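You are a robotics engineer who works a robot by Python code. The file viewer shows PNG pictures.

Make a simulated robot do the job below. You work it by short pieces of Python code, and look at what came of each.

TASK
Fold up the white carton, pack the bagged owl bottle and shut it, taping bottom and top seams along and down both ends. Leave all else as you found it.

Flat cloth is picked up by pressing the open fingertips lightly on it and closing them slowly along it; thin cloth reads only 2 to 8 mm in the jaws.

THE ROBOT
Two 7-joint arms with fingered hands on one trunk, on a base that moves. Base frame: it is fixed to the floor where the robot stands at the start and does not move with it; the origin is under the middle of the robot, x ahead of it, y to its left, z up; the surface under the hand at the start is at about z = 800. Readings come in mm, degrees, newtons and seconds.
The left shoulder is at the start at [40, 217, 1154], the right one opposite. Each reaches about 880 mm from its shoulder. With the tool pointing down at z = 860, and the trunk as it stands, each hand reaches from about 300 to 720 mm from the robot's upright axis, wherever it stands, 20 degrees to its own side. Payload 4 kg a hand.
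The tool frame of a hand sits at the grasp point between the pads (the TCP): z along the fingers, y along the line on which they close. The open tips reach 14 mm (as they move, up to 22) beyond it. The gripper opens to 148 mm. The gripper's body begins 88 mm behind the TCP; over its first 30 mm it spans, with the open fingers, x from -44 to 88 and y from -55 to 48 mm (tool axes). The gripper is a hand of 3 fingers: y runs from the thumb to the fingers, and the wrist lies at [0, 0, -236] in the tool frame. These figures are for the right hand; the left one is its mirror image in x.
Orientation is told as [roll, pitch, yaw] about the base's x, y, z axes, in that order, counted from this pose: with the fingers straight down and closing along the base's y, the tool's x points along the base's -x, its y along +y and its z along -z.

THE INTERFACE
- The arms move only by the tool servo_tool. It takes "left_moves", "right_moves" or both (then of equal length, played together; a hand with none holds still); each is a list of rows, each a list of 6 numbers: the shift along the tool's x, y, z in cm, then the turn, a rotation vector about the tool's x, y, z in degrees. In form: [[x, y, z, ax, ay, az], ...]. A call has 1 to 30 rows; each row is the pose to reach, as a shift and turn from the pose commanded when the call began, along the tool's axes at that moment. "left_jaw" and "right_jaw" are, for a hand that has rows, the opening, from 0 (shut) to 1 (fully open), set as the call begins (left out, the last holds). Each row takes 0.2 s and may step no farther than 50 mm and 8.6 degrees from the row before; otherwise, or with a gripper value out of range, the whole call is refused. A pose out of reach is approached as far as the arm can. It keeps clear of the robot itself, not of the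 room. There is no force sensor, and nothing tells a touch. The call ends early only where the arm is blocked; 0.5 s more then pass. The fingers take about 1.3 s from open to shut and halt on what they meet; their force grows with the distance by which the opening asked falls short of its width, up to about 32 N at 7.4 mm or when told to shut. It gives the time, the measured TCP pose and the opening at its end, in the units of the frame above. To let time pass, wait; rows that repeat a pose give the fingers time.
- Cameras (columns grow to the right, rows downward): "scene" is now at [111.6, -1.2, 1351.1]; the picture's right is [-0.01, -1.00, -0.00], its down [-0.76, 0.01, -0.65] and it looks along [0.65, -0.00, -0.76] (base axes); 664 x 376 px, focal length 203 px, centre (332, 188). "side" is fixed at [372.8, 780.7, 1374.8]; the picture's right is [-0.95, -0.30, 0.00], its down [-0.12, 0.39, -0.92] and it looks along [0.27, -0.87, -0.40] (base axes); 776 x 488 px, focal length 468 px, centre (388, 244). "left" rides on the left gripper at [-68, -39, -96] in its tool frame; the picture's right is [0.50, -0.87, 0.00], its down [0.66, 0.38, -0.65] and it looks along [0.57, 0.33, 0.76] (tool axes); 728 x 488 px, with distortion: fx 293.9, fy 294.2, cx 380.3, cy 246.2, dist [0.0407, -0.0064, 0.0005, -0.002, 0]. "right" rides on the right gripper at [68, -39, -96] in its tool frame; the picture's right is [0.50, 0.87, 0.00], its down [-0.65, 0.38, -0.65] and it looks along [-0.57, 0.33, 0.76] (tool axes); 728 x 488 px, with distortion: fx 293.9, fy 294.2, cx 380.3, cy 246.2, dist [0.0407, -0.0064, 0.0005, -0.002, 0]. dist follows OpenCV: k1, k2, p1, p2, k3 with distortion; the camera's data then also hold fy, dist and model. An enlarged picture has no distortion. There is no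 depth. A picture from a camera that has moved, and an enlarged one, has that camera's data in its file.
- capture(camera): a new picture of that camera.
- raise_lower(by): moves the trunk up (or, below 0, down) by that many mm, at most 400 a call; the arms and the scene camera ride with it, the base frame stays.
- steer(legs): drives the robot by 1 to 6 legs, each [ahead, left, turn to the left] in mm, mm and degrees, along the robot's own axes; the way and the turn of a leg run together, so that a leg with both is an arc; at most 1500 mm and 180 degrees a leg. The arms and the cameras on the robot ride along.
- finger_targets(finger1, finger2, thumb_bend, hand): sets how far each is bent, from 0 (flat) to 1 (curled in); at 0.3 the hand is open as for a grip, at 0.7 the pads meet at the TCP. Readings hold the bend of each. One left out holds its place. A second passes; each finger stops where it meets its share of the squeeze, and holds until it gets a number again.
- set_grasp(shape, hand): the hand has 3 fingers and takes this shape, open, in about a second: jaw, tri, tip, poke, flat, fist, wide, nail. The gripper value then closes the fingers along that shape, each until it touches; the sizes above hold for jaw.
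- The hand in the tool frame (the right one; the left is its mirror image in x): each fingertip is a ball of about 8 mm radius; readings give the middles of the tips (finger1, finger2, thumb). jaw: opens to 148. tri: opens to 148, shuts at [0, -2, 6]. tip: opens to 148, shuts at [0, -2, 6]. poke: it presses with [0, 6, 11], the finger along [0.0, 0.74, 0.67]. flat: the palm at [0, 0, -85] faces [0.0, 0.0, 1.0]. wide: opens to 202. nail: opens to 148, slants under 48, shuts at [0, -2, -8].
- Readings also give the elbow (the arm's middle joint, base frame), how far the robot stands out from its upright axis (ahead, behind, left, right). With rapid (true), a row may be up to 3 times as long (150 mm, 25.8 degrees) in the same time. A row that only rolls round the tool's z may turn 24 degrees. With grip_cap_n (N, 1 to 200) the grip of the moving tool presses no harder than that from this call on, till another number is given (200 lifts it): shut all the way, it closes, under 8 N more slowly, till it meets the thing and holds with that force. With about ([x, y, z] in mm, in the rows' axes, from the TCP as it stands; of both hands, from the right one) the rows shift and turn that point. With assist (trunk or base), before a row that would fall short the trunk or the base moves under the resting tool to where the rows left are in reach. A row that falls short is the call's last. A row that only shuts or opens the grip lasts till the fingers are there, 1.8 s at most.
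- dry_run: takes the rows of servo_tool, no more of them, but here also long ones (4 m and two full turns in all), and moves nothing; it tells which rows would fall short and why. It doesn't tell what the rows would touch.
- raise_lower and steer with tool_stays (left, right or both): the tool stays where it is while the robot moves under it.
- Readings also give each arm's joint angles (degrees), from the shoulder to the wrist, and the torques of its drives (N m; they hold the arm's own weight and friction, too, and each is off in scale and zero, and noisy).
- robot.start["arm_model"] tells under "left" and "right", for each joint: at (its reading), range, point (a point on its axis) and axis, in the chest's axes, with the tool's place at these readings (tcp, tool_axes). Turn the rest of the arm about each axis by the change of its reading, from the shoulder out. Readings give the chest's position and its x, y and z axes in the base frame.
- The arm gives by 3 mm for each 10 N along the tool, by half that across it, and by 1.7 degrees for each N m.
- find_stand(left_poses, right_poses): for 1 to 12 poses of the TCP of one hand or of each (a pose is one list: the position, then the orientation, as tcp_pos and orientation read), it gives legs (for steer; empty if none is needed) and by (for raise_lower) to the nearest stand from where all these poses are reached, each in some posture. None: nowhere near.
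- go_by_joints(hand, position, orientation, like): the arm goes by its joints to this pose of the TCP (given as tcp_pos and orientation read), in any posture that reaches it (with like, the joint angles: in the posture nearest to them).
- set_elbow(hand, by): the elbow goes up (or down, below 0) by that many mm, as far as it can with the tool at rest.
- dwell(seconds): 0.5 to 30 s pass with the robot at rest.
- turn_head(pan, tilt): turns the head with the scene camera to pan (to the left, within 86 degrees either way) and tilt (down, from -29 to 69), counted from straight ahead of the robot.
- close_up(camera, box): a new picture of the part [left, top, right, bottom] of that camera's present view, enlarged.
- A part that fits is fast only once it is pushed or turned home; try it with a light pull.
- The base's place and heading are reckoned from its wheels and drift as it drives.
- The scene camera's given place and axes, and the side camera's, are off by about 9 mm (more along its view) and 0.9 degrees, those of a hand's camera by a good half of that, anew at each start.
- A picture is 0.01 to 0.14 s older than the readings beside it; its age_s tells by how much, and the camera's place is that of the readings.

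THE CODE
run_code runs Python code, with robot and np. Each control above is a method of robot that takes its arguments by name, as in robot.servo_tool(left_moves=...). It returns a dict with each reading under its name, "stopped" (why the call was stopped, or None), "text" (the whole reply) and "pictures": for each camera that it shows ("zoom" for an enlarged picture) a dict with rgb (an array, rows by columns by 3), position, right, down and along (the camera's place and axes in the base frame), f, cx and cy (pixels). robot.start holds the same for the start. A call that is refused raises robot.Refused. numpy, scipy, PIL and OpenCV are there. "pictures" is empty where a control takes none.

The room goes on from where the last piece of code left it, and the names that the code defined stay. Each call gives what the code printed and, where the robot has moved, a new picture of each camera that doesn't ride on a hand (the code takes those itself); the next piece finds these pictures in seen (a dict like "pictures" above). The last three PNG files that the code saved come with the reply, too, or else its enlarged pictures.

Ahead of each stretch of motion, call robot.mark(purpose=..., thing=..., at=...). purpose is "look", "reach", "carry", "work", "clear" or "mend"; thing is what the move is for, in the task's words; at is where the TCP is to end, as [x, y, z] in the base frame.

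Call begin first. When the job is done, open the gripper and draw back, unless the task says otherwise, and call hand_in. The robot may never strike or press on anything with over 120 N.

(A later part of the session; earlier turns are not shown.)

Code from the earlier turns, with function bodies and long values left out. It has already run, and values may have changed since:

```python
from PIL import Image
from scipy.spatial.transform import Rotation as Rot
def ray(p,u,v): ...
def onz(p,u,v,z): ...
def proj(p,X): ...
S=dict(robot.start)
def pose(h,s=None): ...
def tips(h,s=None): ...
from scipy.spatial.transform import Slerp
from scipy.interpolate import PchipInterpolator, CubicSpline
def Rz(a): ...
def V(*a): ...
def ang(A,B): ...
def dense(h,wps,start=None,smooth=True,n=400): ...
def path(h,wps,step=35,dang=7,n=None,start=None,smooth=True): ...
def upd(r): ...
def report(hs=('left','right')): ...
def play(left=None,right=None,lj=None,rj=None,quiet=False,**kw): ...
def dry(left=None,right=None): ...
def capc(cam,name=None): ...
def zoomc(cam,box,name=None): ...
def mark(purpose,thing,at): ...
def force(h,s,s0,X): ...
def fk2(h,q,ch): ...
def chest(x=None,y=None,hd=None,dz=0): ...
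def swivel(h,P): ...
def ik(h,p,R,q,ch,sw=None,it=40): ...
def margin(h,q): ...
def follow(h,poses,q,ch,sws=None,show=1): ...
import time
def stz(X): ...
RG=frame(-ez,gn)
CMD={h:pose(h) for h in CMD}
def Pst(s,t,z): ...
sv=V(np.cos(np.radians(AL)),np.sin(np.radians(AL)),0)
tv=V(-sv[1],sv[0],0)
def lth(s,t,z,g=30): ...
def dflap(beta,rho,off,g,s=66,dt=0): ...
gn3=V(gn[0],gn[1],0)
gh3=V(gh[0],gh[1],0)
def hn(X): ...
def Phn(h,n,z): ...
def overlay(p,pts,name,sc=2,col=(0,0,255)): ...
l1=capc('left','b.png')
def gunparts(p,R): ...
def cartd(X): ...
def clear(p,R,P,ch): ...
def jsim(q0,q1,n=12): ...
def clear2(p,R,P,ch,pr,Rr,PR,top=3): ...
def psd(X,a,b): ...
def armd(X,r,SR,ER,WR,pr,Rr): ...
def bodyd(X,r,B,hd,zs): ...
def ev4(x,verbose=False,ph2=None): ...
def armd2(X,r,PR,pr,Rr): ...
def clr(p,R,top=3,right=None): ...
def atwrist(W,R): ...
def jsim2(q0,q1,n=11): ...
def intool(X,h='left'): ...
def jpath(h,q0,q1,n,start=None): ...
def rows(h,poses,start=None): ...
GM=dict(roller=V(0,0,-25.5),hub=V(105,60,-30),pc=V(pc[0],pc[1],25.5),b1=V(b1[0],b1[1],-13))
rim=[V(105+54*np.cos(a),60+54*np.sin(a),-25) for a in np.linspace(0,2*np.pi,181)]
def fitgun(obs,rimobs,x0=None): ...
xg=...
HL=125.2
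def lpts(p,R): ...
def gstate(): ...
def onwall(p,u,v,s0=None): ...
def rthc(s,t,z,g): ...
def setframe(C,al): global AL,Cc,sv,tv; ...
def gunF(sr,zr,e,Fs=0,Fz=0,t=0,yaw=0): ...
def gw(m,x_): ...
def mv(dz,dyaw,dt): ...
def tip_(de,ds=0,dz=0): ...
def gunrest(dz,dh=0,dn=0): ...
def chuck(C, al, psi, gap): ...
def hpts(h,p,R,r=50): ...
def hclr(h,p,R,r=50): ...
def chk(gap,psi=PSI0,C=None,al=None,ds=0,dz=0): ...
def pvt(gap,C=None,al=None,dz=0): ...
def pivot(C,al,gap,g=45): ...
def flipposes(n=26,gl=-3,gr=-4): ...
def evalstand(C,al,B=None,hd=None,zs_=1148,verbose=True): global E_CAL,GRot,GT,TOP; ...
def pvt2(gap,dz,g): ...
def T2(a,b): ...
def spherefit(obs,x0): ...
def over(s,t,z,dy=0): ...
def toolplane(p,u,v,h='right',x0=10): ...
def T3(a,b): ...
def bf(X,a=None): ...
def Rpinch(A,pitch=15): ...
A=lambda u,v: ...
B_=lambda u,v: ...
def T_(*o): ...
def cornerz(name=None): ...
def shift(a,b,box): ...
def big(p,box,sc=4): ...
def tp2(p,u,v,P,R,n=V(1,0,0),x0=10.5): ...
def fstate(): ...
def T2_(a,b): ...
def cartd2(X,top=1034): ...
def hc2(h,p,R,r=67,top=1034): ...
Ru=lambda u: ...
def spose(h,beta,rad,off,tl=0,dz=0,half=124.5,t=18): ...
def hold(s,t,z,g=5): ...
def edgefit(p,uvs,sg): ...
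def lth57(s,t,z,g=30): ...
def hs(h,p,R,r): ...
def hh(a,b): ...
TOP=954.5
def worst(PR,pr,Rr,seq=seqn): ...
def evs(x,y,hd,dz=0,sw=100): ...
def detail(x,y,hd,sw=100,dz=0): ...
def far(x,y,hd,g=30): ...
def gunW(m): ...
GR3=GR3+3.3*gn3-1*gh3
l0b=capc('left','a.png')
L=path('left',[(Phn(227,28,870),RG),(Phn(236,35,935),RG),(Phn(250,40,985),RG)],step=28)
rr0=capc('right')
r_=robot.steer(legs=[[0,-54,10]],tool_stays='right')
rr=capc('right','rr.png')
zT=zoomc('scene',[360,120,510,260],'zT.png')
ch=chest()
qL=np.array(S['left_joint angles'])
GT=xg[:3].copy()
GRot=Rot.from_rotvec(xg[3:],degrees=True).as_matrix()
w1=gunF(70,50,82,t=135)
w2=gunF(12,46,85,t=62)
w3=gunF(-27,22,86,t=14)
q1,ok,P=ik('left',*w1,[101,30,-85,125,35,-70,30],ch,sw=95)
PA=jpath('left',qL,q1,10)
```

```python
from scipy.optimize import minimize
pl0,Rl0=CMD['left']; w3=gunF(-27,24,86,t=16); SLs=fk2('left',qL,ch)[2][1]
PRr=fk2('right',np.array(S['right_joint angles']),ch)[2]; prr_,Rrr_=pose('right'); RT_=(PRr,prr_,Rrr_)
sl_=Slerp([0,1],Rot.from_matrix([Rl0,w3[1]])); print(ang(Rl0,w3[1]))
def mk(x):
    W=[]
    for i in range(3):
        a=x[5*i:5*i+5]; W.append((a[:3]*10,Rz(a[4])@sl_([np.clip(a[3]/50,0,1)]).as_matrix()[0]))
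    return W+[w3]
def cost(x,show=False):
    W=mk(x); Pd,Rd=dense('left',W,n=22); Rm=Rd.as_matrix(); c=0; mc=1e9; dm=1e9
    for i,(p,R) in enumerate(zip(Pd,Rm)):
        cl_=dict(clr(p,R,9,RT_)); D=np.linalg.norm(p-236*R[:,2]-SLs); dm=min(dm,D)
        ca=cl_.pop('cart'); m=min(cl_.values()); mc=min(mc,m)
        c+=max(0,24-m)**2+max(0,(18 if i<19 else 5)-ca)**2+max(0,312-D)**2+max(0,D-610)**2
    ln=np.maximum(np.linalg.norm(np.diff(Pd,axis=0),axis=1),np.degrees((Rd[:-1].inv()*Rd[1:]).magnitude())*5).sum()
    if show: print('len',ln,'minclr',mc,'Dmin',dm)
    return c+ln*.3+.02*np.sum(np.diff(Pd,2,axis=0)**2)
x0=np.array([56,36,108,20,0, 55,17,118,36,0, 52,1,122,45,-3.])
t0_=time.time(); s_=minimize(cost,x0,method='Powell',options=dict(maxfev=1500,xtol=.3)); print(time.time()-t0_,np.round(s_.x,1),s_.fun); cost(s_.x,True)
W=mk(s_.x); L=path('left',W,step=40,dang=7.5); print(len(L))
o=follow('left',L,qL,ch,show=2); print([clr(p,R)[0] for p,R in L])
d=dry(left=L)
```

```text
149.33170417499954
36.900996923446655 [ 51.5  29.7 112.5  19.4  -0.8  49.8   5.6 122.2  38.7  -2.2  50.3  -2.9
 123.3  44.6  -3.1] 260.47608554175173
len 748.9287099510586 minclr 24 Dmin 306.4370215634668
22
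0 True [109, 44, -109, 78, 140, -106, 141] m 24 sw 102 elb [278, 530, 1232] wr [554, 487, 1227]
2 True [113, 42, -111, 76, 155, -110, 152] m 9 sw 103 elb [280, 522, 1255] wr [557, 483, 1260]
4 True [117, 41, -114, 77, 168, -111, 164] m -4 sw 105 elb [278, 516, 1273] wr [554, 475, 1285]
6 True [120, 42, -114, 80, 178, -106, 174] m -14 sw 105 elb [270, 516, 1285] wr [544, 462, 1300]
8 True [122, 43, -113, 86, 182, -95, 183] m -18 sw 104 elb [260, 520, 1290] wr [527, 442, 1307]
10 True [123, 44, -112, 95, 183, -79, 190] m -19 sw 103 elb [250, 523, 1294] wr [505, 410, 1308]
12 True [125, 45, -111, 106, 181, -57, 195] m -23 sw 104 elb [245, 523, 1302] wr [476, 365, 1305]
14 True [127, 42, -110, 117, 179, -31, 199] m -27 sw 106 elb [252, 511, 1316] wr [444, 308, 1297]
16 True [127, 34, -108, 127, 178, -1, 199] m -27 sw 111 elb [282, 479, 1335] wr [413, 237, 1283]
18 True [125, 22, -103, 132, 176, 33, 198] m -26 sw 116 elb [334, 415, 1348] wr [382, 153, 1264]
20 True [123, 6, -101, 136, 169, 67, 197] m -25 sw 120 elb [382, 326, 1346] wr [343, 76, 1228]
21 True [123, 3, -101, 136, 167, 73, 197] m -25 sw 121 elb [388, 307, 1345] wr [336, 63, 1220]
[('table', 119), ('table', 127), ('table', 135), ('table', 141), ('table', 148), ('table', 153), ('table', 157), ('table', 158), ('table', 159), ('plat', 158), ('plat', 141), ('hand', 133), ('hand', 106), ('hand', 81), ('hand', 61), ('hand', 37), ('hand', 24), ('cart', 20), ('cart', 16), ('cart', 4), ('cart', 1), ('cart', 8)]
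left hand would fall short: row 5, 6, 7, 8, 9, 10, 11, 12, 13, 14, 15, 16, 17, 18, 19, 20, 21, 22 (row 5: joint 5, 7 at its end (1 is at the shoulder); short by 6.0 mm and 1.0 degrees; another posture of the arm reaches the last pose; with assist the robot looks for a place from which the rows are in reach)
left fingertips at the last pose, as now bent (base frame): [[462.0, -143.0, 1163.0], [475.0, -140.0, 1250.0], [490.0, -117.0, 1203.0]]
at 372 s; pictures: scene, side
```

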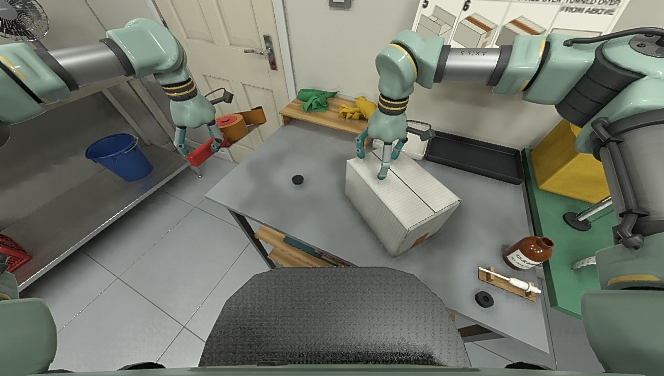

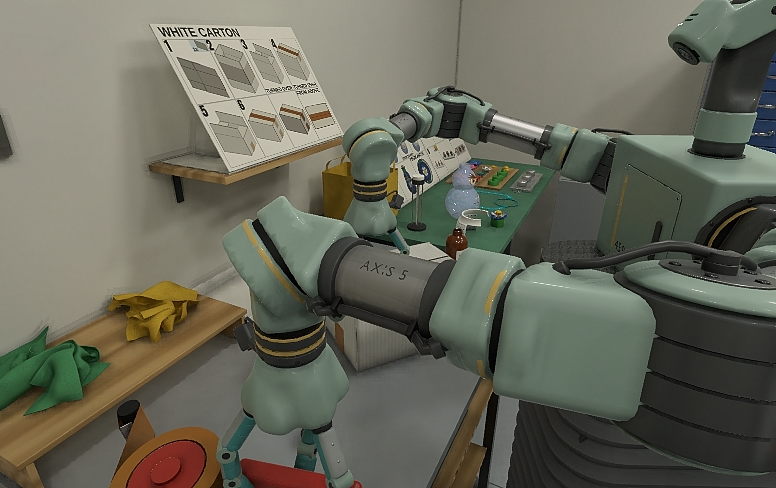

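```python
q3,ok,_=ik('left',*w3,[109,4,-90,136,35,-77,40],ch,sw=100); print(ok,np.round(q3))
def qpath(x,n=20):
    K=np.array([qL,x[:7],x[7:14],q3]); u=np.linspace(0,1,n)
    return PchipInterpolator([0,.45,.78,1],K)(u)
def cost(x,show=False):
    Qs=qpath(x); c=0; mc=[]; Ps=[];Rs=[]
    for i,q in enumerate(Qs):
        p,R,P,_=fk2('left',q,ch); Ps.append(p); Rs.append(R)
        cl_=dict(clr(p,R,9,RT_)); ca=cl_.pop('cart'); m=min(cl_.values()); mc.append((m,ca))
        c+=max(0,25-m)**2+max(0,(18 if i<17 else 6)-ca)**2+4*max(0,7-margin('left',q))**2+.5*max(0,25-abs(q[5]))**2+.05*max(0,abs(swivel('left',P)-100)-6)**2
    Ps=np.array(Ps); Rd=Rot.from_matrix(Rs)
    ln=np.maximum(np.linalg.norm(np.diff(Ps,axis=0),axis=1),np.degrees((Rd[:-1].inv()*Rd[1:]).magnitude())*5).sum()
    if show: print('len',ln,mc)
    return c+ln*.3+.02*np.sum(np.diff(Ps,2,axis=0)**2)
x0=np.array([108,48,-98,112,70,-80,70, 112,25,-90,136,45,-72,35.])
t0_=time.time(); s_=minimize(cost,x0,method='Powell',options=dict(maxfev=1600,xtol=.2)); print(time.time()-t0_,np.round(s_.x,1),s_.fun); cost(s_.x,True)
Qs=qpath(s_.x,13); pa,Ra=fk2('left',qL,ch)[:2]; dp=pl0-pa; dR=Rot.from_matrix(Rl0@Ra.T).as_rotvec()
W=[]
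for i,q in enumerate(Qs[1:-1]):
    p,R,_,_=fk2('left',q,ch); k=1-(i+1)/12; W.append((p+k*dp,Rot.from_rotvec(k*dR).as_matrix()@R))
W.append(w3)
L=path('left',W,step=42,dang=8); print(len(L))
o=follow('left',L,qL,ch,show=3); print([clr(p,R)[0] for p,R in L]); print([np.round(p+R@GT).astype(int).tolist() for p,R in L[::2]])
d=dry(left=L)
```

```text
True [106.   4. -86. 136.  38. -78.  36.]
52.3265597820282 [ 112.3   67.3 -103.   126.    81.7  -33.2   50.5  108.5   38.1  -85.4
  137.2   50.8  -49.5   48.1] 371.7222150170577
len 1139.8616112435884 [(119, 319), (141, 306), (144, 265), (157, 229), (136, 204), (82, 193), (54, 193), (54, 192), (67, 184), (74, 173), (61, 160), (50, 145), (46, 129), (48, 111), (39, 92), (25, 68), (26, 40), (35, 18), (38, 6), (25, 8)]
31
0 True [107, 46, -107, 80, 135, -104, 137] m 29 sw 100 elb [271, 537, 1224] wr [547, 489, 1220]
3 True [102, 55, -96, 90, 124, -90, 118] m 40 sw 92 elb [228, 563, 1196] wr [500, 503, 1216]
6 True [97, 60, -88, 100, 114, -77, 100] m 44 sw 86 elb [198, 577, 1177] wr [463, 496, 1214]
9 True [93, 64, -82, 108, 105, -65, 82] m 36 sw 83 elb [177, 583, 1164] wr [432, 481, 1213]
12 True [90, 66, -77, 116, 97, -55, 65] m 28 sw 81 elb [163, 587, 1156] wr [406, 460, 1214]
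15 True [88, 67, -74, 124, 90, -47, 50] m 20 sw 80 elb [158, 588, 1153] wr [382, 433, 1217]
18 True [90, 62, -71, 131, 80, -48, 44] m 13 sw 78 elb [186, 581, 1160] wr [370, 384, 1235]
21 True [95, 50, -70, 135, 71, -53, 41] m 9 sw 78 elb [256, 552, 1181] wr [369, 309, 1258]
24 True [97, 33, -72, 137, 59, -61, 38] m 7 sw 81 elb [341, 488, 1198] wr [369, 217, 1258]
27 True [99, 16, -78, 137, 47, -72, 33] m 7 sw 88 elb [407, 397, 1213] wr [358, 123, 1238]
30 True [101, 3, -82, 136, 40, -81, 30] m 8 sw 94 elb [433, 324, 1224] wr [336, 62, 1221]
[('table', 120), ('table', 131), ('table', 142), ('table', 140), ('table', 142), ('table', 147), ('table', 154), ('table', 163), ('hand', 146), ('hand', 117), ('hand', 91), ('hand', 69), ('hand', 55), ('hand', 50), ('hand', 53), ('hand', 63), ('hand', 72), ('hand', 63), ('hand', 55), ('hand', 47), ('hand', 45), ('hand', 46), ('hand', 47), ('hand', 32), ('hand', 22), ('hand', 28), ('cart', 19), ('cart', 8), ('cart', 5), ('cart', 6), ('cart', 8)]
[[778, 462, 973], [776, 419, 1015], [760, 370, 1060], [730, 317, 1104], [688, 266, 1136], [638, 218, 1157], [584, 175, 1163], [531, 140, 1154], [487, 112, 1131], [459, 81, 1109], [441, 45, 1091], [432, 6, 1072], [439, -33, 1038], [461, -65, 1003], [483, -100, 983], [491, -119, 978]]
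every row is in reach
left fingertips at the last pose, as now bent (base frame): [[462.0, -143.0, 1163.0], [475.0, -140.0, 1250.0], [490.0, -117.0, 1203.0]]
at 372 s; pictures: scene, side
```

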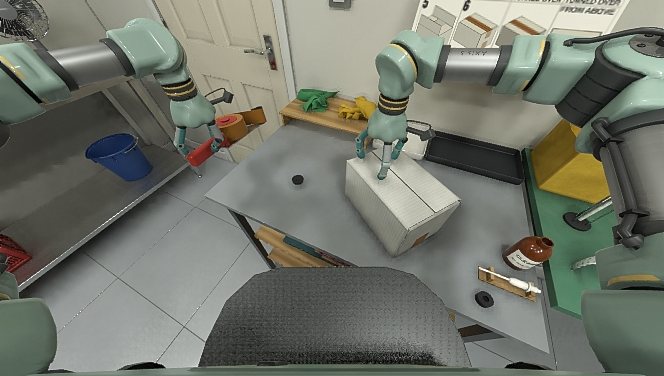

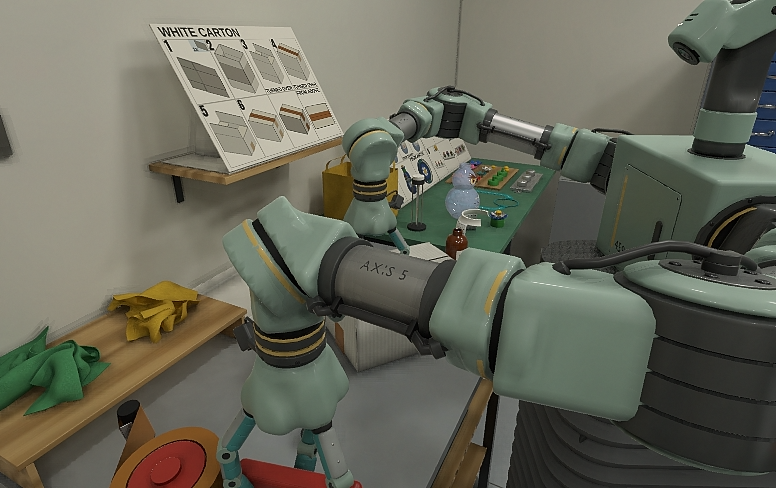

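```python
L=path('left',W,step=46,dang=8.4); print(len(L))
d=dry(left=L)
if 'every row is in reach' in d['text']:
    play(left=L); report(['right']); gstate()
    l3=capc('left','b.png'); p,R=pose('left')
    X=p+R@GT; print(proj(capc('scene'),X))
    sc_=capc('scene'); u,v=proj(sc_,p+R@(GT+GRot@V(60,25,0))); box=[int(u-85),int(v-65),int(u+85),int(v+65)]
    za=zoomc('scene',box); overlay(za,[p+R@(GT+GRot@GM[k]) for k in GM]+[p+R@(GT+GRot@m) for m in rim[::10]],'a.png')
    print([np.round(proj(l3,p+R@(GT+GRot@GM[k]))) for k in ('pc','b1')])
```

```text
29
every row is in reach
left fingertips at the last pose, as now bent (base frame): [[462.0, -143.0, 1163.0], [475.0, -140.0, 1250.0], [490.0, -117.0, 1203.0]]
left tcp [ 491.4 -115.6 1202.3] err [-1.  -2.7 -1.2] rot err [-0.2  0.1 -0.3] gap 39.8 J [101, 3, -82, 137, 41, -82, 31] elbow [ 436.  321. 1226.]
right tcp [647.2  37.9 973. ] err [0.6 3.3 9.5] rot err [-0.1 -0.2 -0.1] gap 83.4 J [105, 28, -102, 94, -109, 102, 95] elbow [ 569. -232. 1234.]
roller (rigid) sr,t,zr [-30.8  14.7  22.8] e 85.7 tips [[-45.1, 32.1, 5.3], [42.5, 35.5, 6.1], [0.1, 1.2, 2.0]] dy 3.4
[447.3 222.4]
[array([330., 112.]), array([405., 356.])]
at 378 s; pictures: scene, side, b.png, a.png
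```

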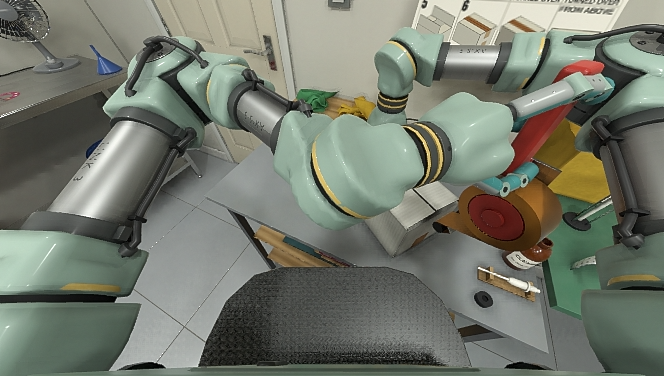

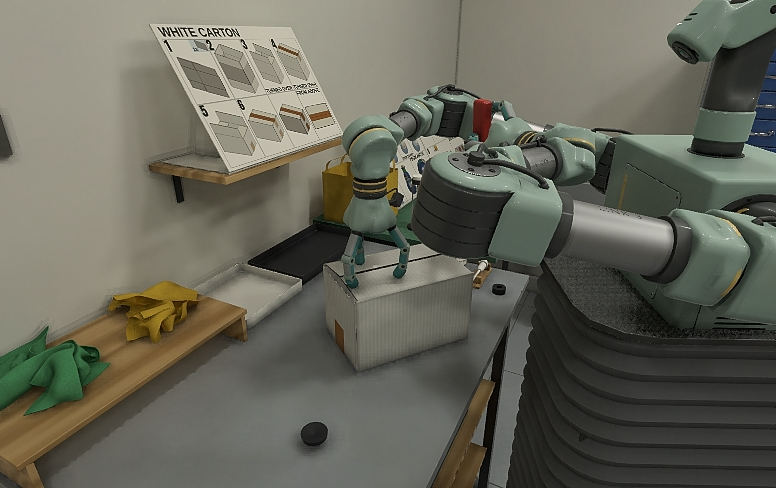

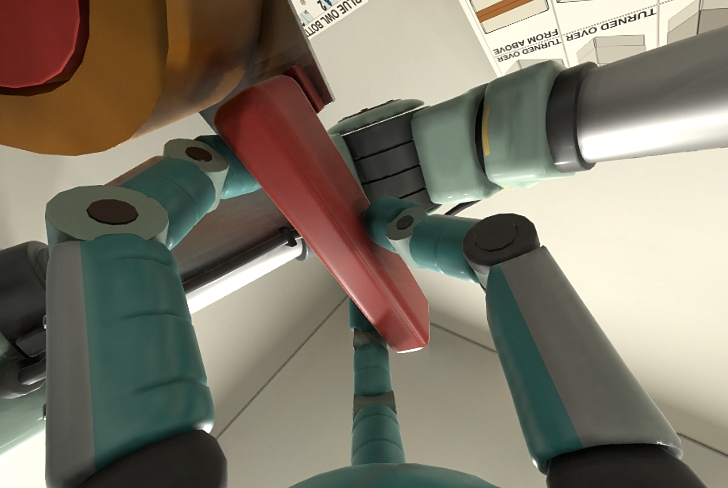

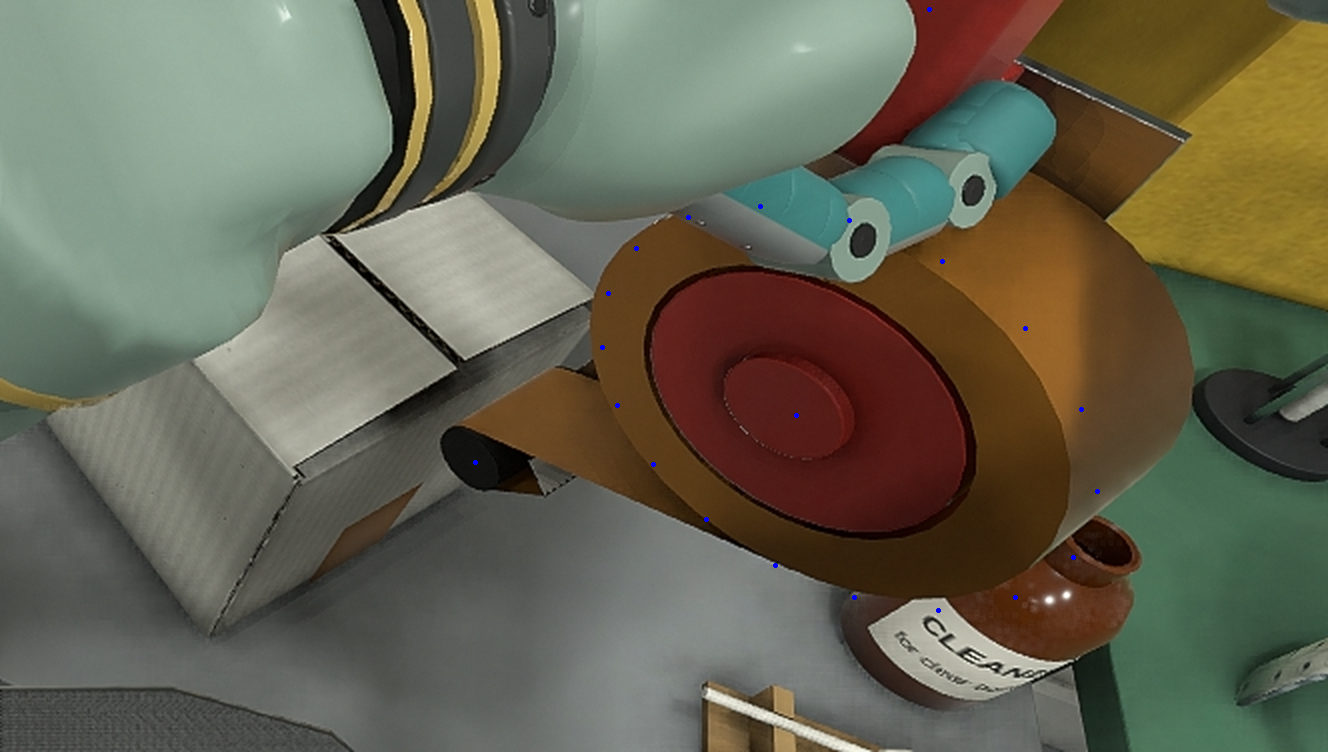

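```python
f=lambda u,v:(u/2-.5,v/2-.5)
xn=fitgun([(za,'roller',*f(469,458),1),(za,'hub',*f(784,409),1),(l3,'pc',333,99,1),(l3,'b1',403,352,.7)],[(za,*f(591,330)),(za,*f(1070,480)),(za,*f(900,598)),(za,*f(690,515)),(za,*f(1020,345)),(l3,60,156),(l3,163,60)],x0=xg)
print(xg)
p,R=pose('left'); print('roller',np.round(stz(p+R@xn[:3])+V(HL,0,-TOP),1))
print([np.round(stz(x),1) for x in tips('right')],S['chest position'],S['chest axes'])
print('near hinge',np.round(stz(onz(za,*f(297,477),951)),1),'foot',np.round(stz(onz(za,*f(212,636),802)),1),'seam',np.round(stz(onz(za,*f(459,364),956)),1))
zS=zoomc('side',[310,230,490,345],'zS.png'); zc_=zoomc('scene',[395,195,465,250],'c.png')
```

```text
[-226.   -26.7   22.3    4.3    5.     3.1] [ 0.6  0.5  0.2 -0.6  0.1 -0.6 -0.   0.   0.4  0.8  0.3  0.1  0.5  0.7
  0.5  0.8  0.2  0.2  0.3 -0.8  0.2  0.5]
[-223.2  -21.8   20.     3.1    4.5    2.6]
roller [-26.4  12.4  19.2]
[array([ 26. ,  42.3, 966.8]), array([112.6,  38.7, 966.9]), array([ 67.7, -33.6, 966.7])] [118.8, 7.3, 1149.5] [[0.9573, 0.2891, -0.004], [-0.2891, 0.9573, 0.0005], [0.0039, 0.0006, 1.0]]
near hinge [-123.1   82.1  951. ] foot [-125.2   81.7  802. ] seam [-117.5   -3.9  956. ]
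at 378 s; pictures: zS.png, c.png
```

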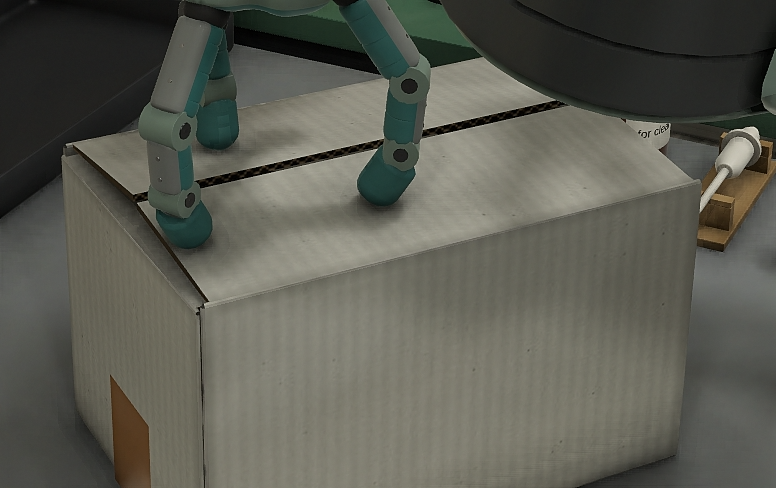

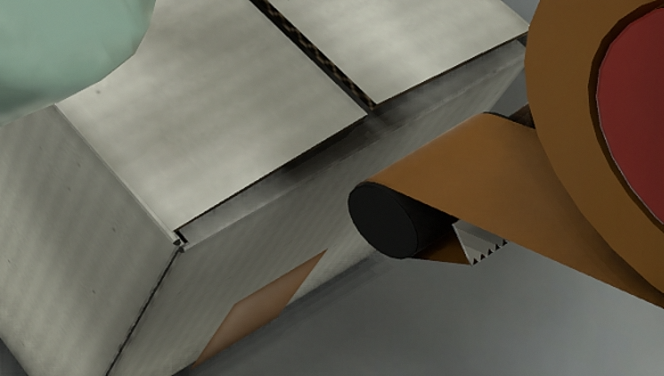

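```python
GT=xn[:3].copy(); GRot=Rot.from_rotvec(xn[3:],degrees=True).as_matrix()
p,R=pose('left'); h_=(R@GRot)[:,0]; E_CAL=np.degrees(np.arctan2(h_[2],h_@sv)); print(E_CAL); gstate()
print('wall top',[np.round(stz(onz(zc_,u,v,950)),1) for u,v in [(183,248),(350,148),(520,44)]])
w=[gunF(-26,-25,87,t=3),gunF(-20,-60,88)]
for p_,R_ in w+[gunF(-12,-63,88,-5.6),gunF(-12,-35,88,-5.6),gunF(-12,-5,88,-5.6),gunF(33,12,87,-1,9)]: print(np.round(p_),clr(p_,R_,4))
L=path('left',w,step=20); Rr_=path('right',[(CMD['right'][0]+V(0,0,-6),CMD['right'][1])],n=3)
d=dry(left=L,right=Rr_)
if 'every row is in reach' in d['text']:
    play(left=L,right=Rr_); gstate(); print([np.round(stz(x),1) for x in tips('right')])
    p,R=pose('left'); za=zoomc('scene',[385,195,505,285])
    overlay(za,[p+R@(GT+GRot@GM['roller']),p+R@(GT+GRot@GM['hub'])]+[Pst(-HL,t,TOP+z) for t in (-25,0,25) for z in (-4,-30,-60)],'a.png'); l4=capc('left','b.png'); zS=zoomc('side',[310,230,490,345],'zS.png')
```

```text
86.28451056192908
roller (rigid) sr,t,zr [-26.4  12.4  19.2] e 86.3 tips [[-45.1, 32.1, 5.3], [42.5, 35.5, 6.1], [0.1, 1.2, 2.0]] dy 3.4
wall top [array([-125.5,   81.6,  950. ]), array([-124.2,    8.5,  950. ]), array([-122. ,  -75.1,  950. ])]
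[ 498. -125. 1158.] [('cart', 1), ('up', 17), ('elb', 36), ('fore', 42)]
[ 501. -126. 1123.] [('cart', -5), ('up', 22), ('plat', 38), ('elb', 42)]
[ 508. -119. 1124.] [('cart', -65), ('up', 22), ('plat', 41), ('elb', 44)]
[ 508. -119. 1152.] [('cart', -63), ('up', 14), ('elb', 35), ('fore', 42)]
[ 508. -119. 1182.] [('cart', -33), ('up', 17), ('elb', 31), ('fore', 40)]
[ 542.  -85. 1189.] [('cart', -30), ('fore', 12), ('hand', 40), ('elb', 50)]
every row is in reach
left fingertips at the last pose, as now bent (base frame): [[473.0, -152.0, 1080.0], [482.0, -154.0, 1168.0], [499.0, -129.0, 1122.0]]
right fingertips at the last pose, as now bent (base frame): [[599.0, 25.0, 957.0], [662.0, 84.0, 958.0], [682.0, 2.0, 958.0]]
left tcp [ 500.  -126.  1122.5] err [-1.3 -0.1 -0.6] rot err [-0.2 -0.   0.1] gap 39.8 J [90, 1, -92, 136, 26, -81, 28] elbow [ 445.  312. 1151.]
right tcp [646.5  38.1 969.4] err [-0.1  3.5 11.9] rot err [-0.  -0.1 -0.2] gap 84.4 J [105, 28, -102, 94, -109, 101, 96] elbow [ 570. -230. 1230.]
roller (rigid) sr,t,zr [-21.    0.3 -60.6] e 88.0 tips [[-45.1, 32.0, 5.4], [42.5, 35.5, 6.1], [0.1, 1.2, 2.0]] dy 3.5
[array([ 26.4,  41.5, 963.6]), array([111.9,  40.2, 963.7]), array([ 66.7, -33.1, 963.8])]
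at 381 s; pictures: scene, side, a.png, b.png, zS.png
```

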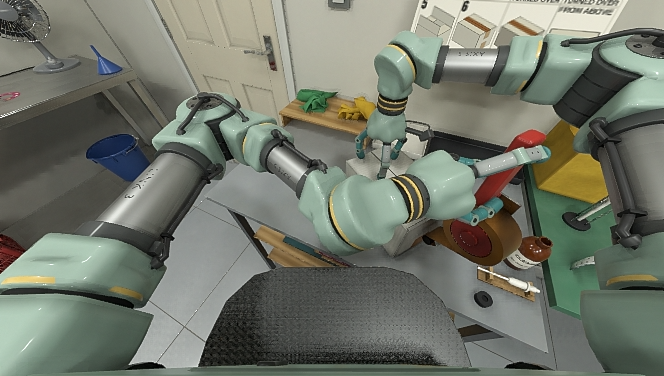

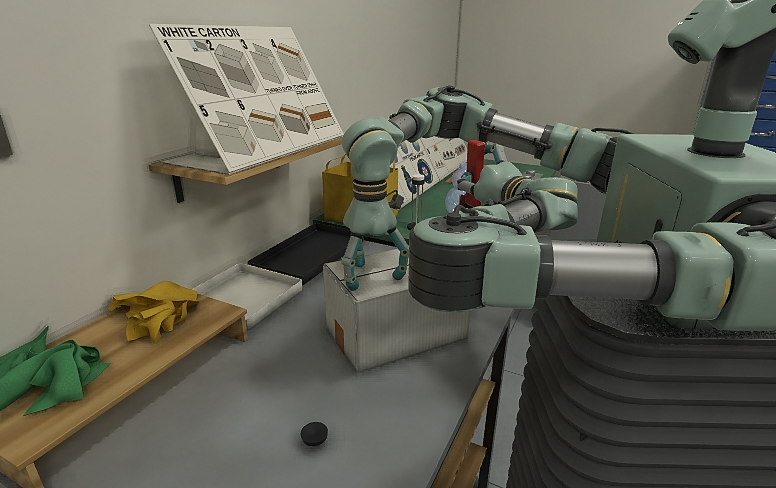

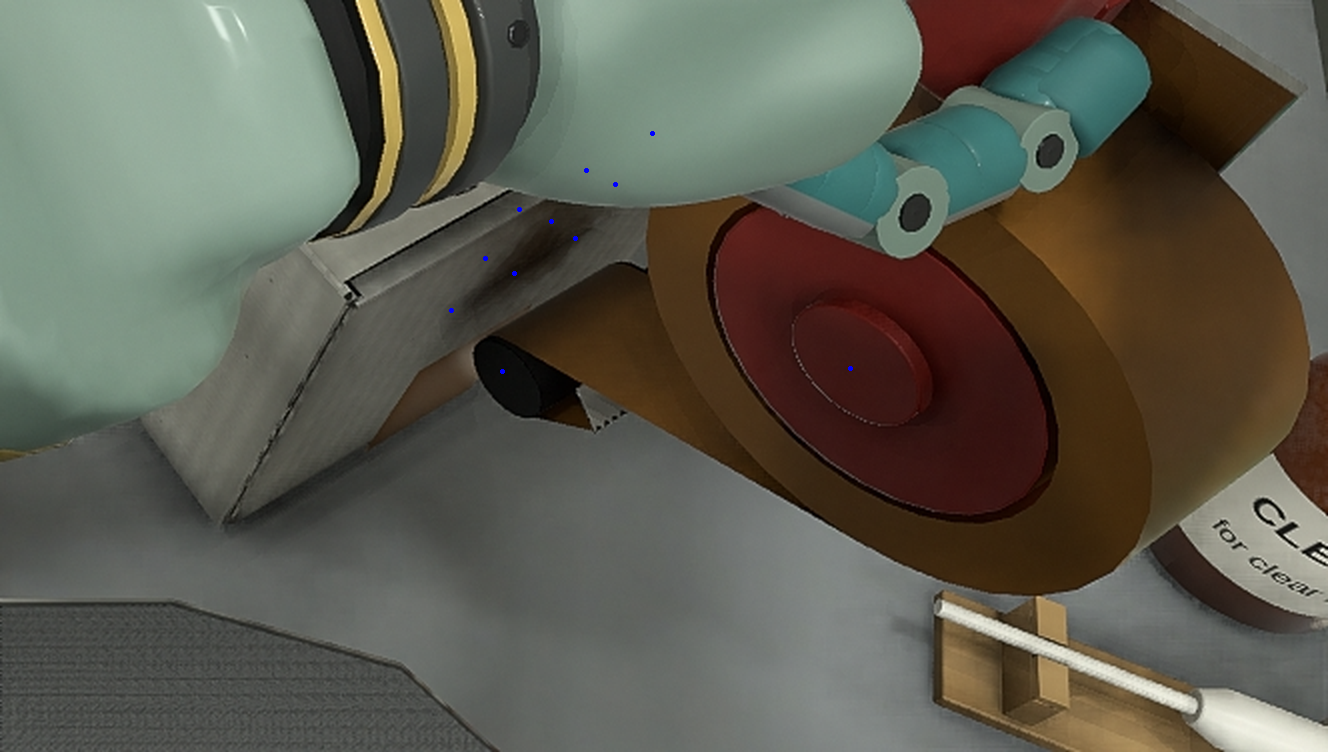

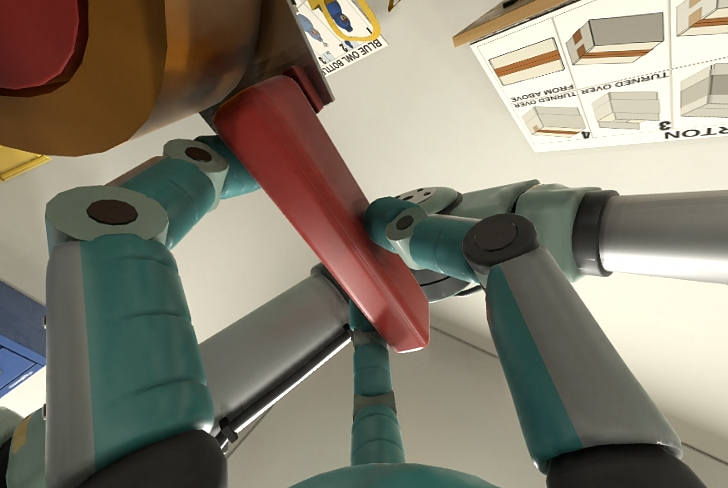

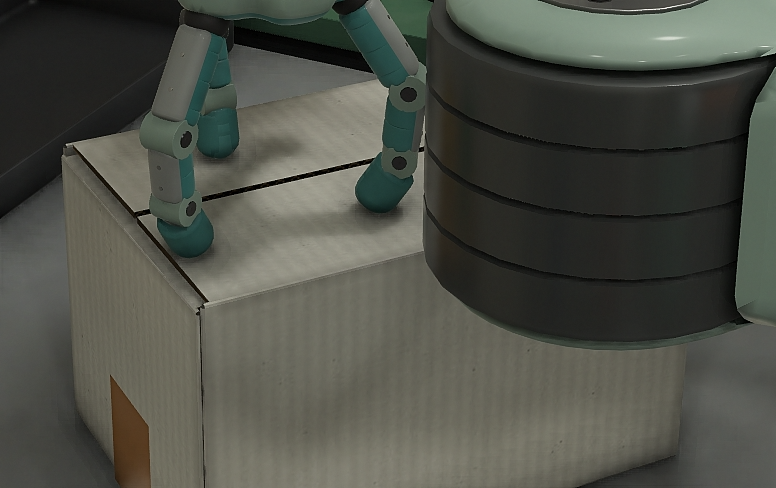

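```python
Sw0=dict(S)
mark('work','tape gun on the top seam',gunF(35,12,87,-1,9)[0])
L=path('left',[gunF(-10.5,-63,88,t=0.5,yaw=.5),gunF(-10.5,-64,88,Fs=-5.8,t=0.5,yaw=.5)],n=5)
play(left=L); gstate(); F_,e_=force('left',S,Sw0,pose('left')[0]+pose('left')[1]@GT); print(round(F_@sv,1),round(F_@tv,1),round(F_[2],1),e_)
za=zoomc('scene',[395,205,465,260],'a.png')
L=path('left',[gunF(-10.5,-32,88,Fs=-5.8,Fz=-.5,t=0.5,yaw=.5)],n=5)
play(left=L); gstate(); F_,e_=force('left',S,Sw0,pose('left')[0]+pose('left')[1]@GT); print(round(F_@sv,1),round(F_@tv,1),round(F_[2],1),e_)
zb=zoomc('scene',[395,205,465,260],'b.png'); report(['right'])
```

```text
left tcp [ 505.5 -119.2 1122.5] err [-3.9 -1.5 -0.9] rot err [-1.   1.6 -0.4] gap 41.7 J [96, 2, -95, 136, 27, -80, 22] elbow [ 445.  315. 1181.]
roller (rigid) sr,t,zr [ 32.8   3.4 -55. ] e 99.4 tips [[-41.5, 41.8, 4.3], [45.0, 28.9, 6.1], [0.8, 3.4, 1.2]] dy -12.9
-4.3 0.1 -0.1 [0.7, -0.68, -0.03, -0.18, 0.1, -0.15, 0.08]
left tcp [ 505.5 -119.4 1154.6] err [-3.9 -1.7 -1.2] rot err [-0.9  1.4 -0.2] gap 41.7 J [100, 2, -91, 136, 32, -80, 22] elbow [ 440.  314. 1214.]
roller (rigid) sr,t,zr [ 33.9   3.3 -22.6] e 99.7 tips [[-41.5, 41.8, 4.3], [44.6, 29.6, 5.8], [0.8, 3.4, 1.2]] dy -12.2
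-4.9 3.4 2.3 [1.1, 0.96, 0.46, -0.89, 0.14, 0.08, 0.09]
right tcp [647.8  38.7 968.5] err [ 1.2  4.1 11. ] rot err [-0.1 -0.1 -0.2] gap 84.2 J [105, 28, -102, 94, -109, 101, 95] elbow [ 570. -230. 1230.]
at 384 s; pictures: scene, side, a.png, b.png
```

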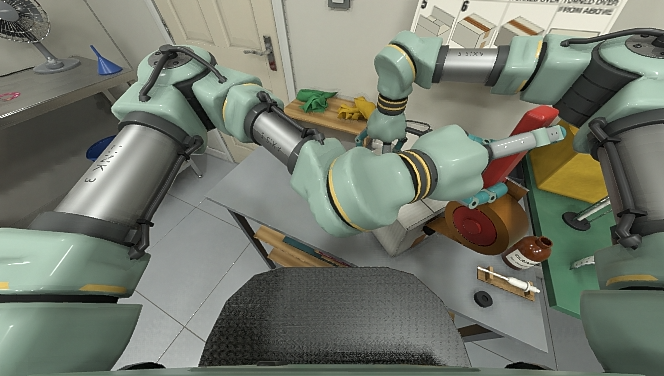

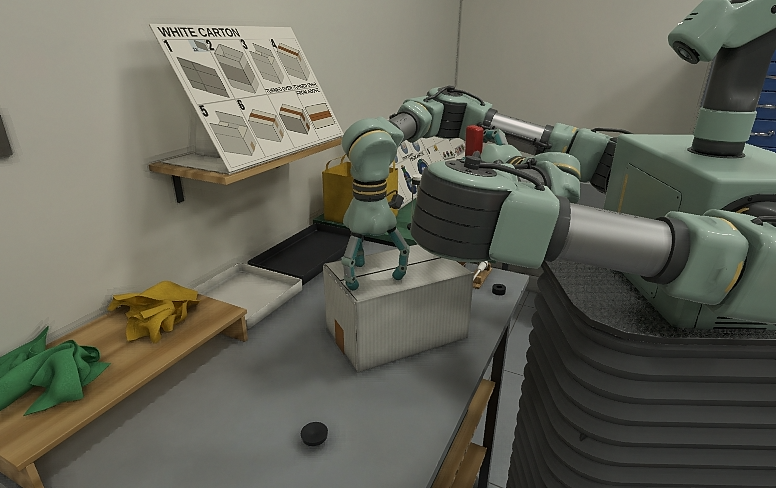

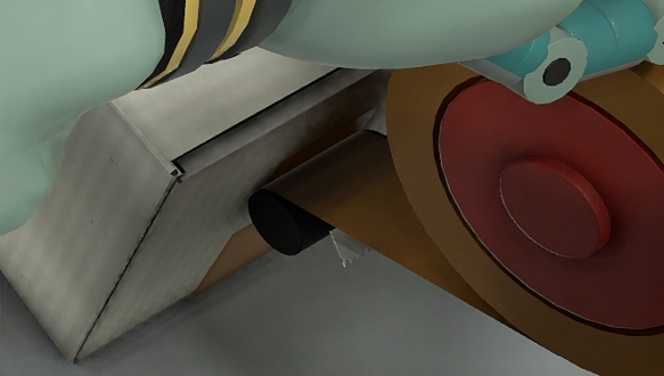

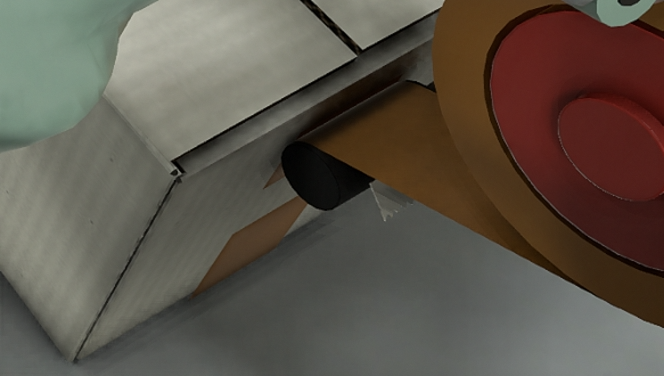

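```python
def wallpt(p,u,v,s0):
    o,d=ray(p,u,v); X0=Pst(s0,0,0); X=stz(o+d*((X0-o)@sv)/(d@sv)); return np.round([X[1],X[2]-TOP],1)
print('tape end corner (t,zr)',wallpt(zb,265,188,-124.6),'bottom tape top',wallpt(zb,233,233,-125))
k=dict(t=0,yaw=.3)
w=[gunF(-11,-5,88,Fs=-5.8,Fz=-.3,**k),gunF(-9.5,2,88,Fs=-5.8,Fz=1.5,**k),gunF(-6.5,7,87.5,Fs=-5.3,Fz=1.5,**k),gunF(-2.5,11.5,87,Fs=-3.5,Fz=2,**k),gunF(4,14,86.5,Fs=-1.6,Fz=3,**k),gunF(9,13.5,86,Fs=-1.1,Fz=4,**k)]
for p,R in w: print(np.round(stz(p),1),np.round(stz(p+R@GT)+V(HL,0,-TOP),1))
L=path('left',w,step=7,dang=1.6,smooth=False); print(len(L))
d=dry(left=L)
if 'every row is in reach' in d['text']:
    play(left=L); gstate(); F_,e_=force('left',S,Sw0,pose('left')[0]+pose('left')[1]@GT); print(round(F_@sv,1),round(F_@tv,1),round(F_[2],1),e_)
    za=zoomc('scene',[395,190,475,255]); overlay(za,[Pst(sr-HL,25.5,TOP+13) for sr in (-10,0,10,20,30)],'a.png',col=(0,255,0)); l5=capc('left','b.png')
```

```text
tape end corner (t,zr) [ 15.7 -72.4] bottom tape top [  18.1 -105.5]
[-139.5    3.7 1182.6] [43.5 -0.   6.9]
[-138.     3.7 1188.3] [43.4 -0.  12.1]
[-133.1    3.7 1193. ] [42.   0.  15.3]
[-127.7    3.8 1195.8] [29.1  0.  14.9]
[-120.     3.9 1196.2] [17.1  0.  13.3]
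[-113.2    3.9 1194.6] [16.8  0.  11.5]
15
every row is in reach
left fingertips at the last pose, as now bent (base frame): [[491.0, -131.0, 1156.0], [512.0, -125.0, 1240.0], [524.0, -103.0, 1194.0]]
left tcp [ 524.5  -99.9 1195. ] err [-3.1 -0.6  0.4] rot err [ 0.2 -0.1 -0.2] gap 39.6 J [101, 8, -85, 133, 35, -69, 24] elbow [ 425.  352. 1220.]
roller (rigid) sr,t,zr [15.1  2.1 11.9] e 88.1 tips [[-44.7, 34.5, 4.7], [43.0, 35.9, 5.4], [0.8, 3.4, 1.2]] dy 1.4
-0.2 3.1 5.3 [0.86, 1.08, 0.56, -1.75, 0.26, 0.2, 0.05]
at 388 s; pictures: scene, side, a.png, b.png
```

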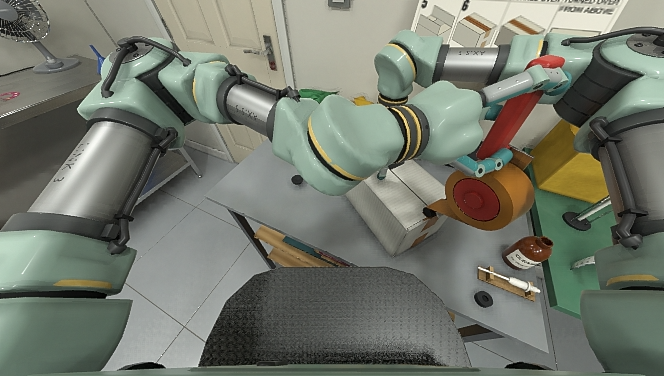

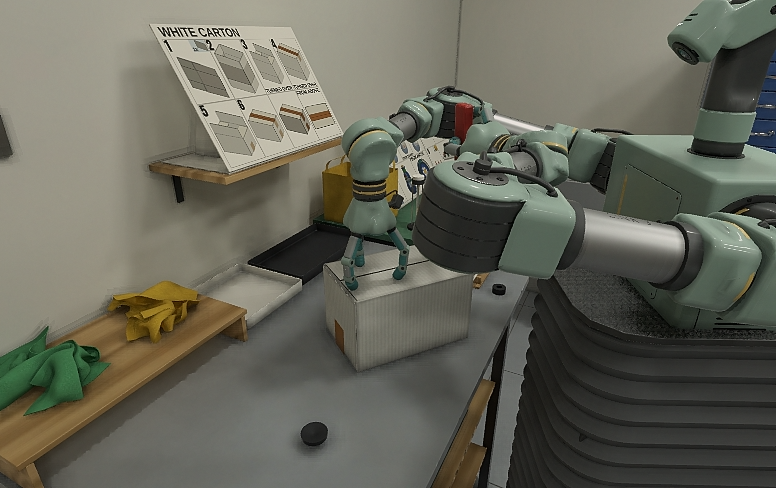

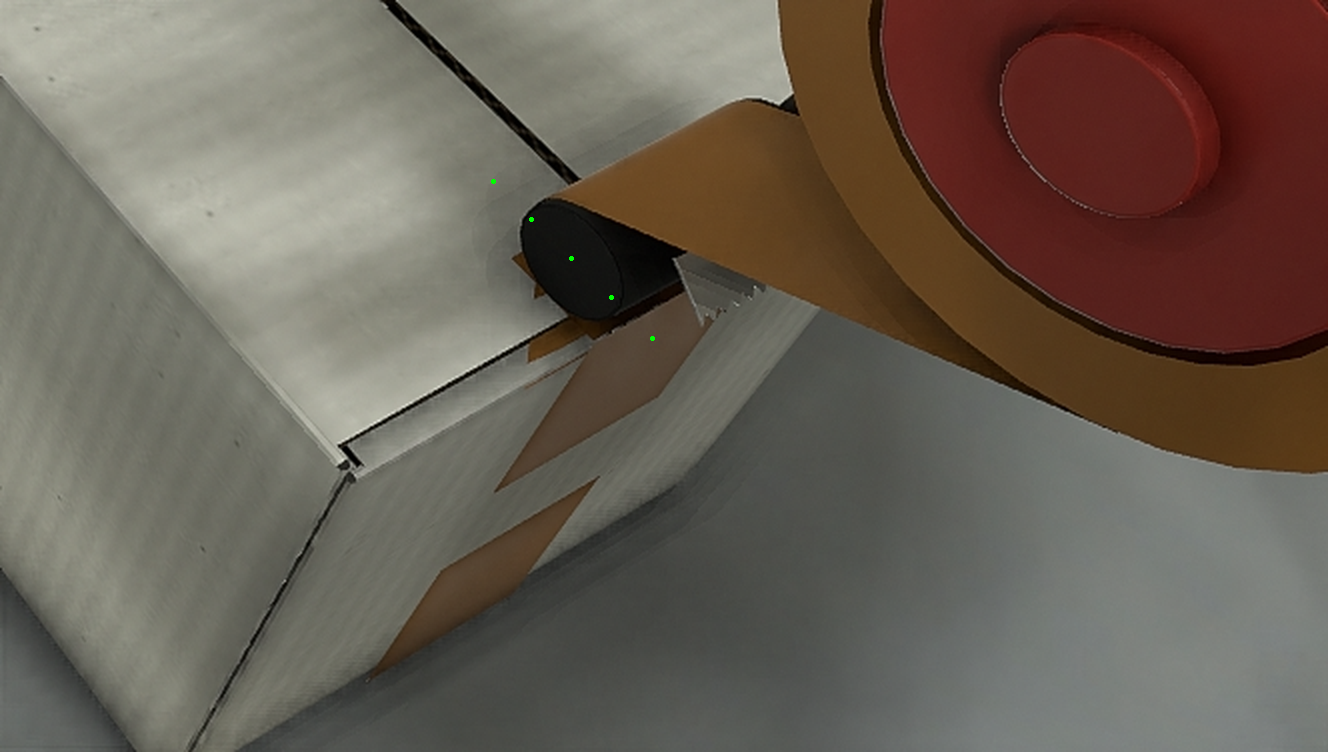

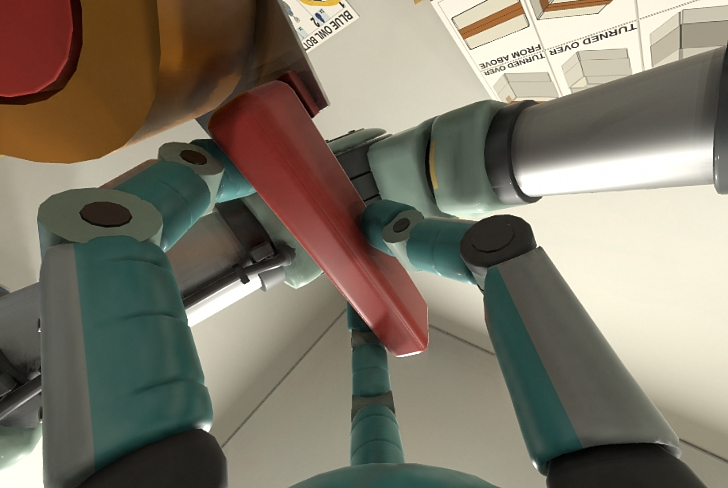

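```python
for u,v,z_ in [(513,258,957),(535,297,957),(528,361,952),(528,346,952),(590,338,952),(578,181,956),(383,0,956),(358,478,951),(343,445,954)]:
    X=stz(onz(za,*f(u,v),z_)); print((u,v),np.round([X[0]+HL,X[1]],1))
for s0 in (-125.5,-124.6,-123.5): print(s0,[wallpt(za,*f(u,v),s0) for u,v in [(497,490),(658,396),(590,352),(443,571),(598,478),(368,681)]])
zc_=zoomc('scene',[415,208,445,238],'c.png')
```

```text
(513, 258) [18.7 26.9]
(535, 297) [10.1 29.7]
(528, 361) [ 1.8 37.6]
(528, 346) [ 4.2 35.2]
(590, 338) [-0.2 23.5]
(578, 181) [26.3  1.6]
(383, 0) [80.5  2.8]
(358, 478) [-1.1 82.2]
(343, 445) [ 4.5 81.8]
-125.5 [array([ 19.3, -66.7]), array([-28.1, -67.1]), array([ 19.8, -10.4]), array([  18.7, -105.3]), array([ -28.7, -104.7]), array([  18.7, -164.7])]
-124.6 [array([ 16.8, -70.5]), array([-31.1, -70.9]), array([ 17.2, -13.7]), array([  16.2, -109.5]), array([ -31.6, -108.8]), array([  16.2, -169.4])]
-123.5 [array([ 13.7, -75.2]), array([-34.7, -75.5]), array([ 14.1, -17.8]), array([  13.1, -114.5]), array([ -35.3, -113.9]), array([  13., -175.])]
at 388 s; pictures: c.png
```

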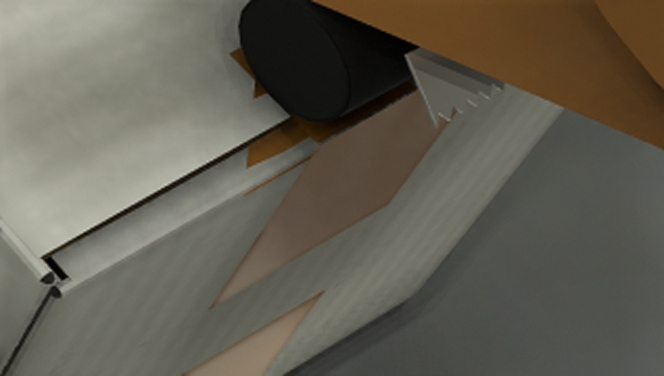

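```python
k=dict(t=0,yaw=0)
w=[gunF(10,12,86,Fs=-.8,Fz=9.5,**k),gunF(20,12,86.5,Fs=-1,Fz=10,**k),gunF(36,11.5,87,Fs=-1,Fz=10.5,**k)]
print([clr(p,R,3)[1:] for p,R in w])
L=path('left',w,step=5,dang=1.6,smooth=False); print(len(L))
d=dry(left=L)
if 'every row is in reach' in d['text']:
    play(left=L); gstate(); F_,e_=force('left',S,Sw0,pose('left')[0]+pose('left')[1]@GT); print(round(F_@sv,1),round(F_@tv,1),round(F_[2],1),e_)
    za=zoomc('scene',[395,185,465,245]); overlay(za,[Pst(sr-HL,25.5,TOP+12) for sr in (0,10,20,30,40)],'a.png',col=(0,255,0)); l5=capc('left','b.png'); report(['right'])
```

```text
[[('fore', 19), ('elb', 40)], [('fore', 16), ('elb', 43)], [('fore', 9), ('hand', 38)]]
8
every row is in reach
left fingertips at the last pose, as now bent (base frame): [[513.0, -110.0, 1146.0], [523.0, -111.0, 1232.0], [540.0, -87.0, 1187.0]]
left tcp [ 540.1  -83.4 1191.2] err [-3.6 -0.4  3.5] rot err [-1.1  0.5  0.2] gap 39.6 J [98, 11, -85, 132, 32, -64, 22] elbow [ 420.  373. 1205.]
roller (rigid) sr,t,zr [29.8  0.6  8.1] e 86.1 tips [[-43.0, 36.7, 3.6], [43.8, 34.2, 4.9], [0.8, 3.4, 1.2]] dy -2.5
-2.0 0.7 14.3 [0.75, 0.37, -0.03, -0.75, 0.06, 0.24, -0.06]
right tcp [647.8  39.  968. ] err [ 1.2  4.4 10.5] rot err [ 0.2  0.5 -0.2] gap 84.0 J [104, 28, -102, 93, -108, 101, 95] elbow [ 570. -232. 1230.]
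at 390 s; pictures: scene, side, a.png, b.png
```

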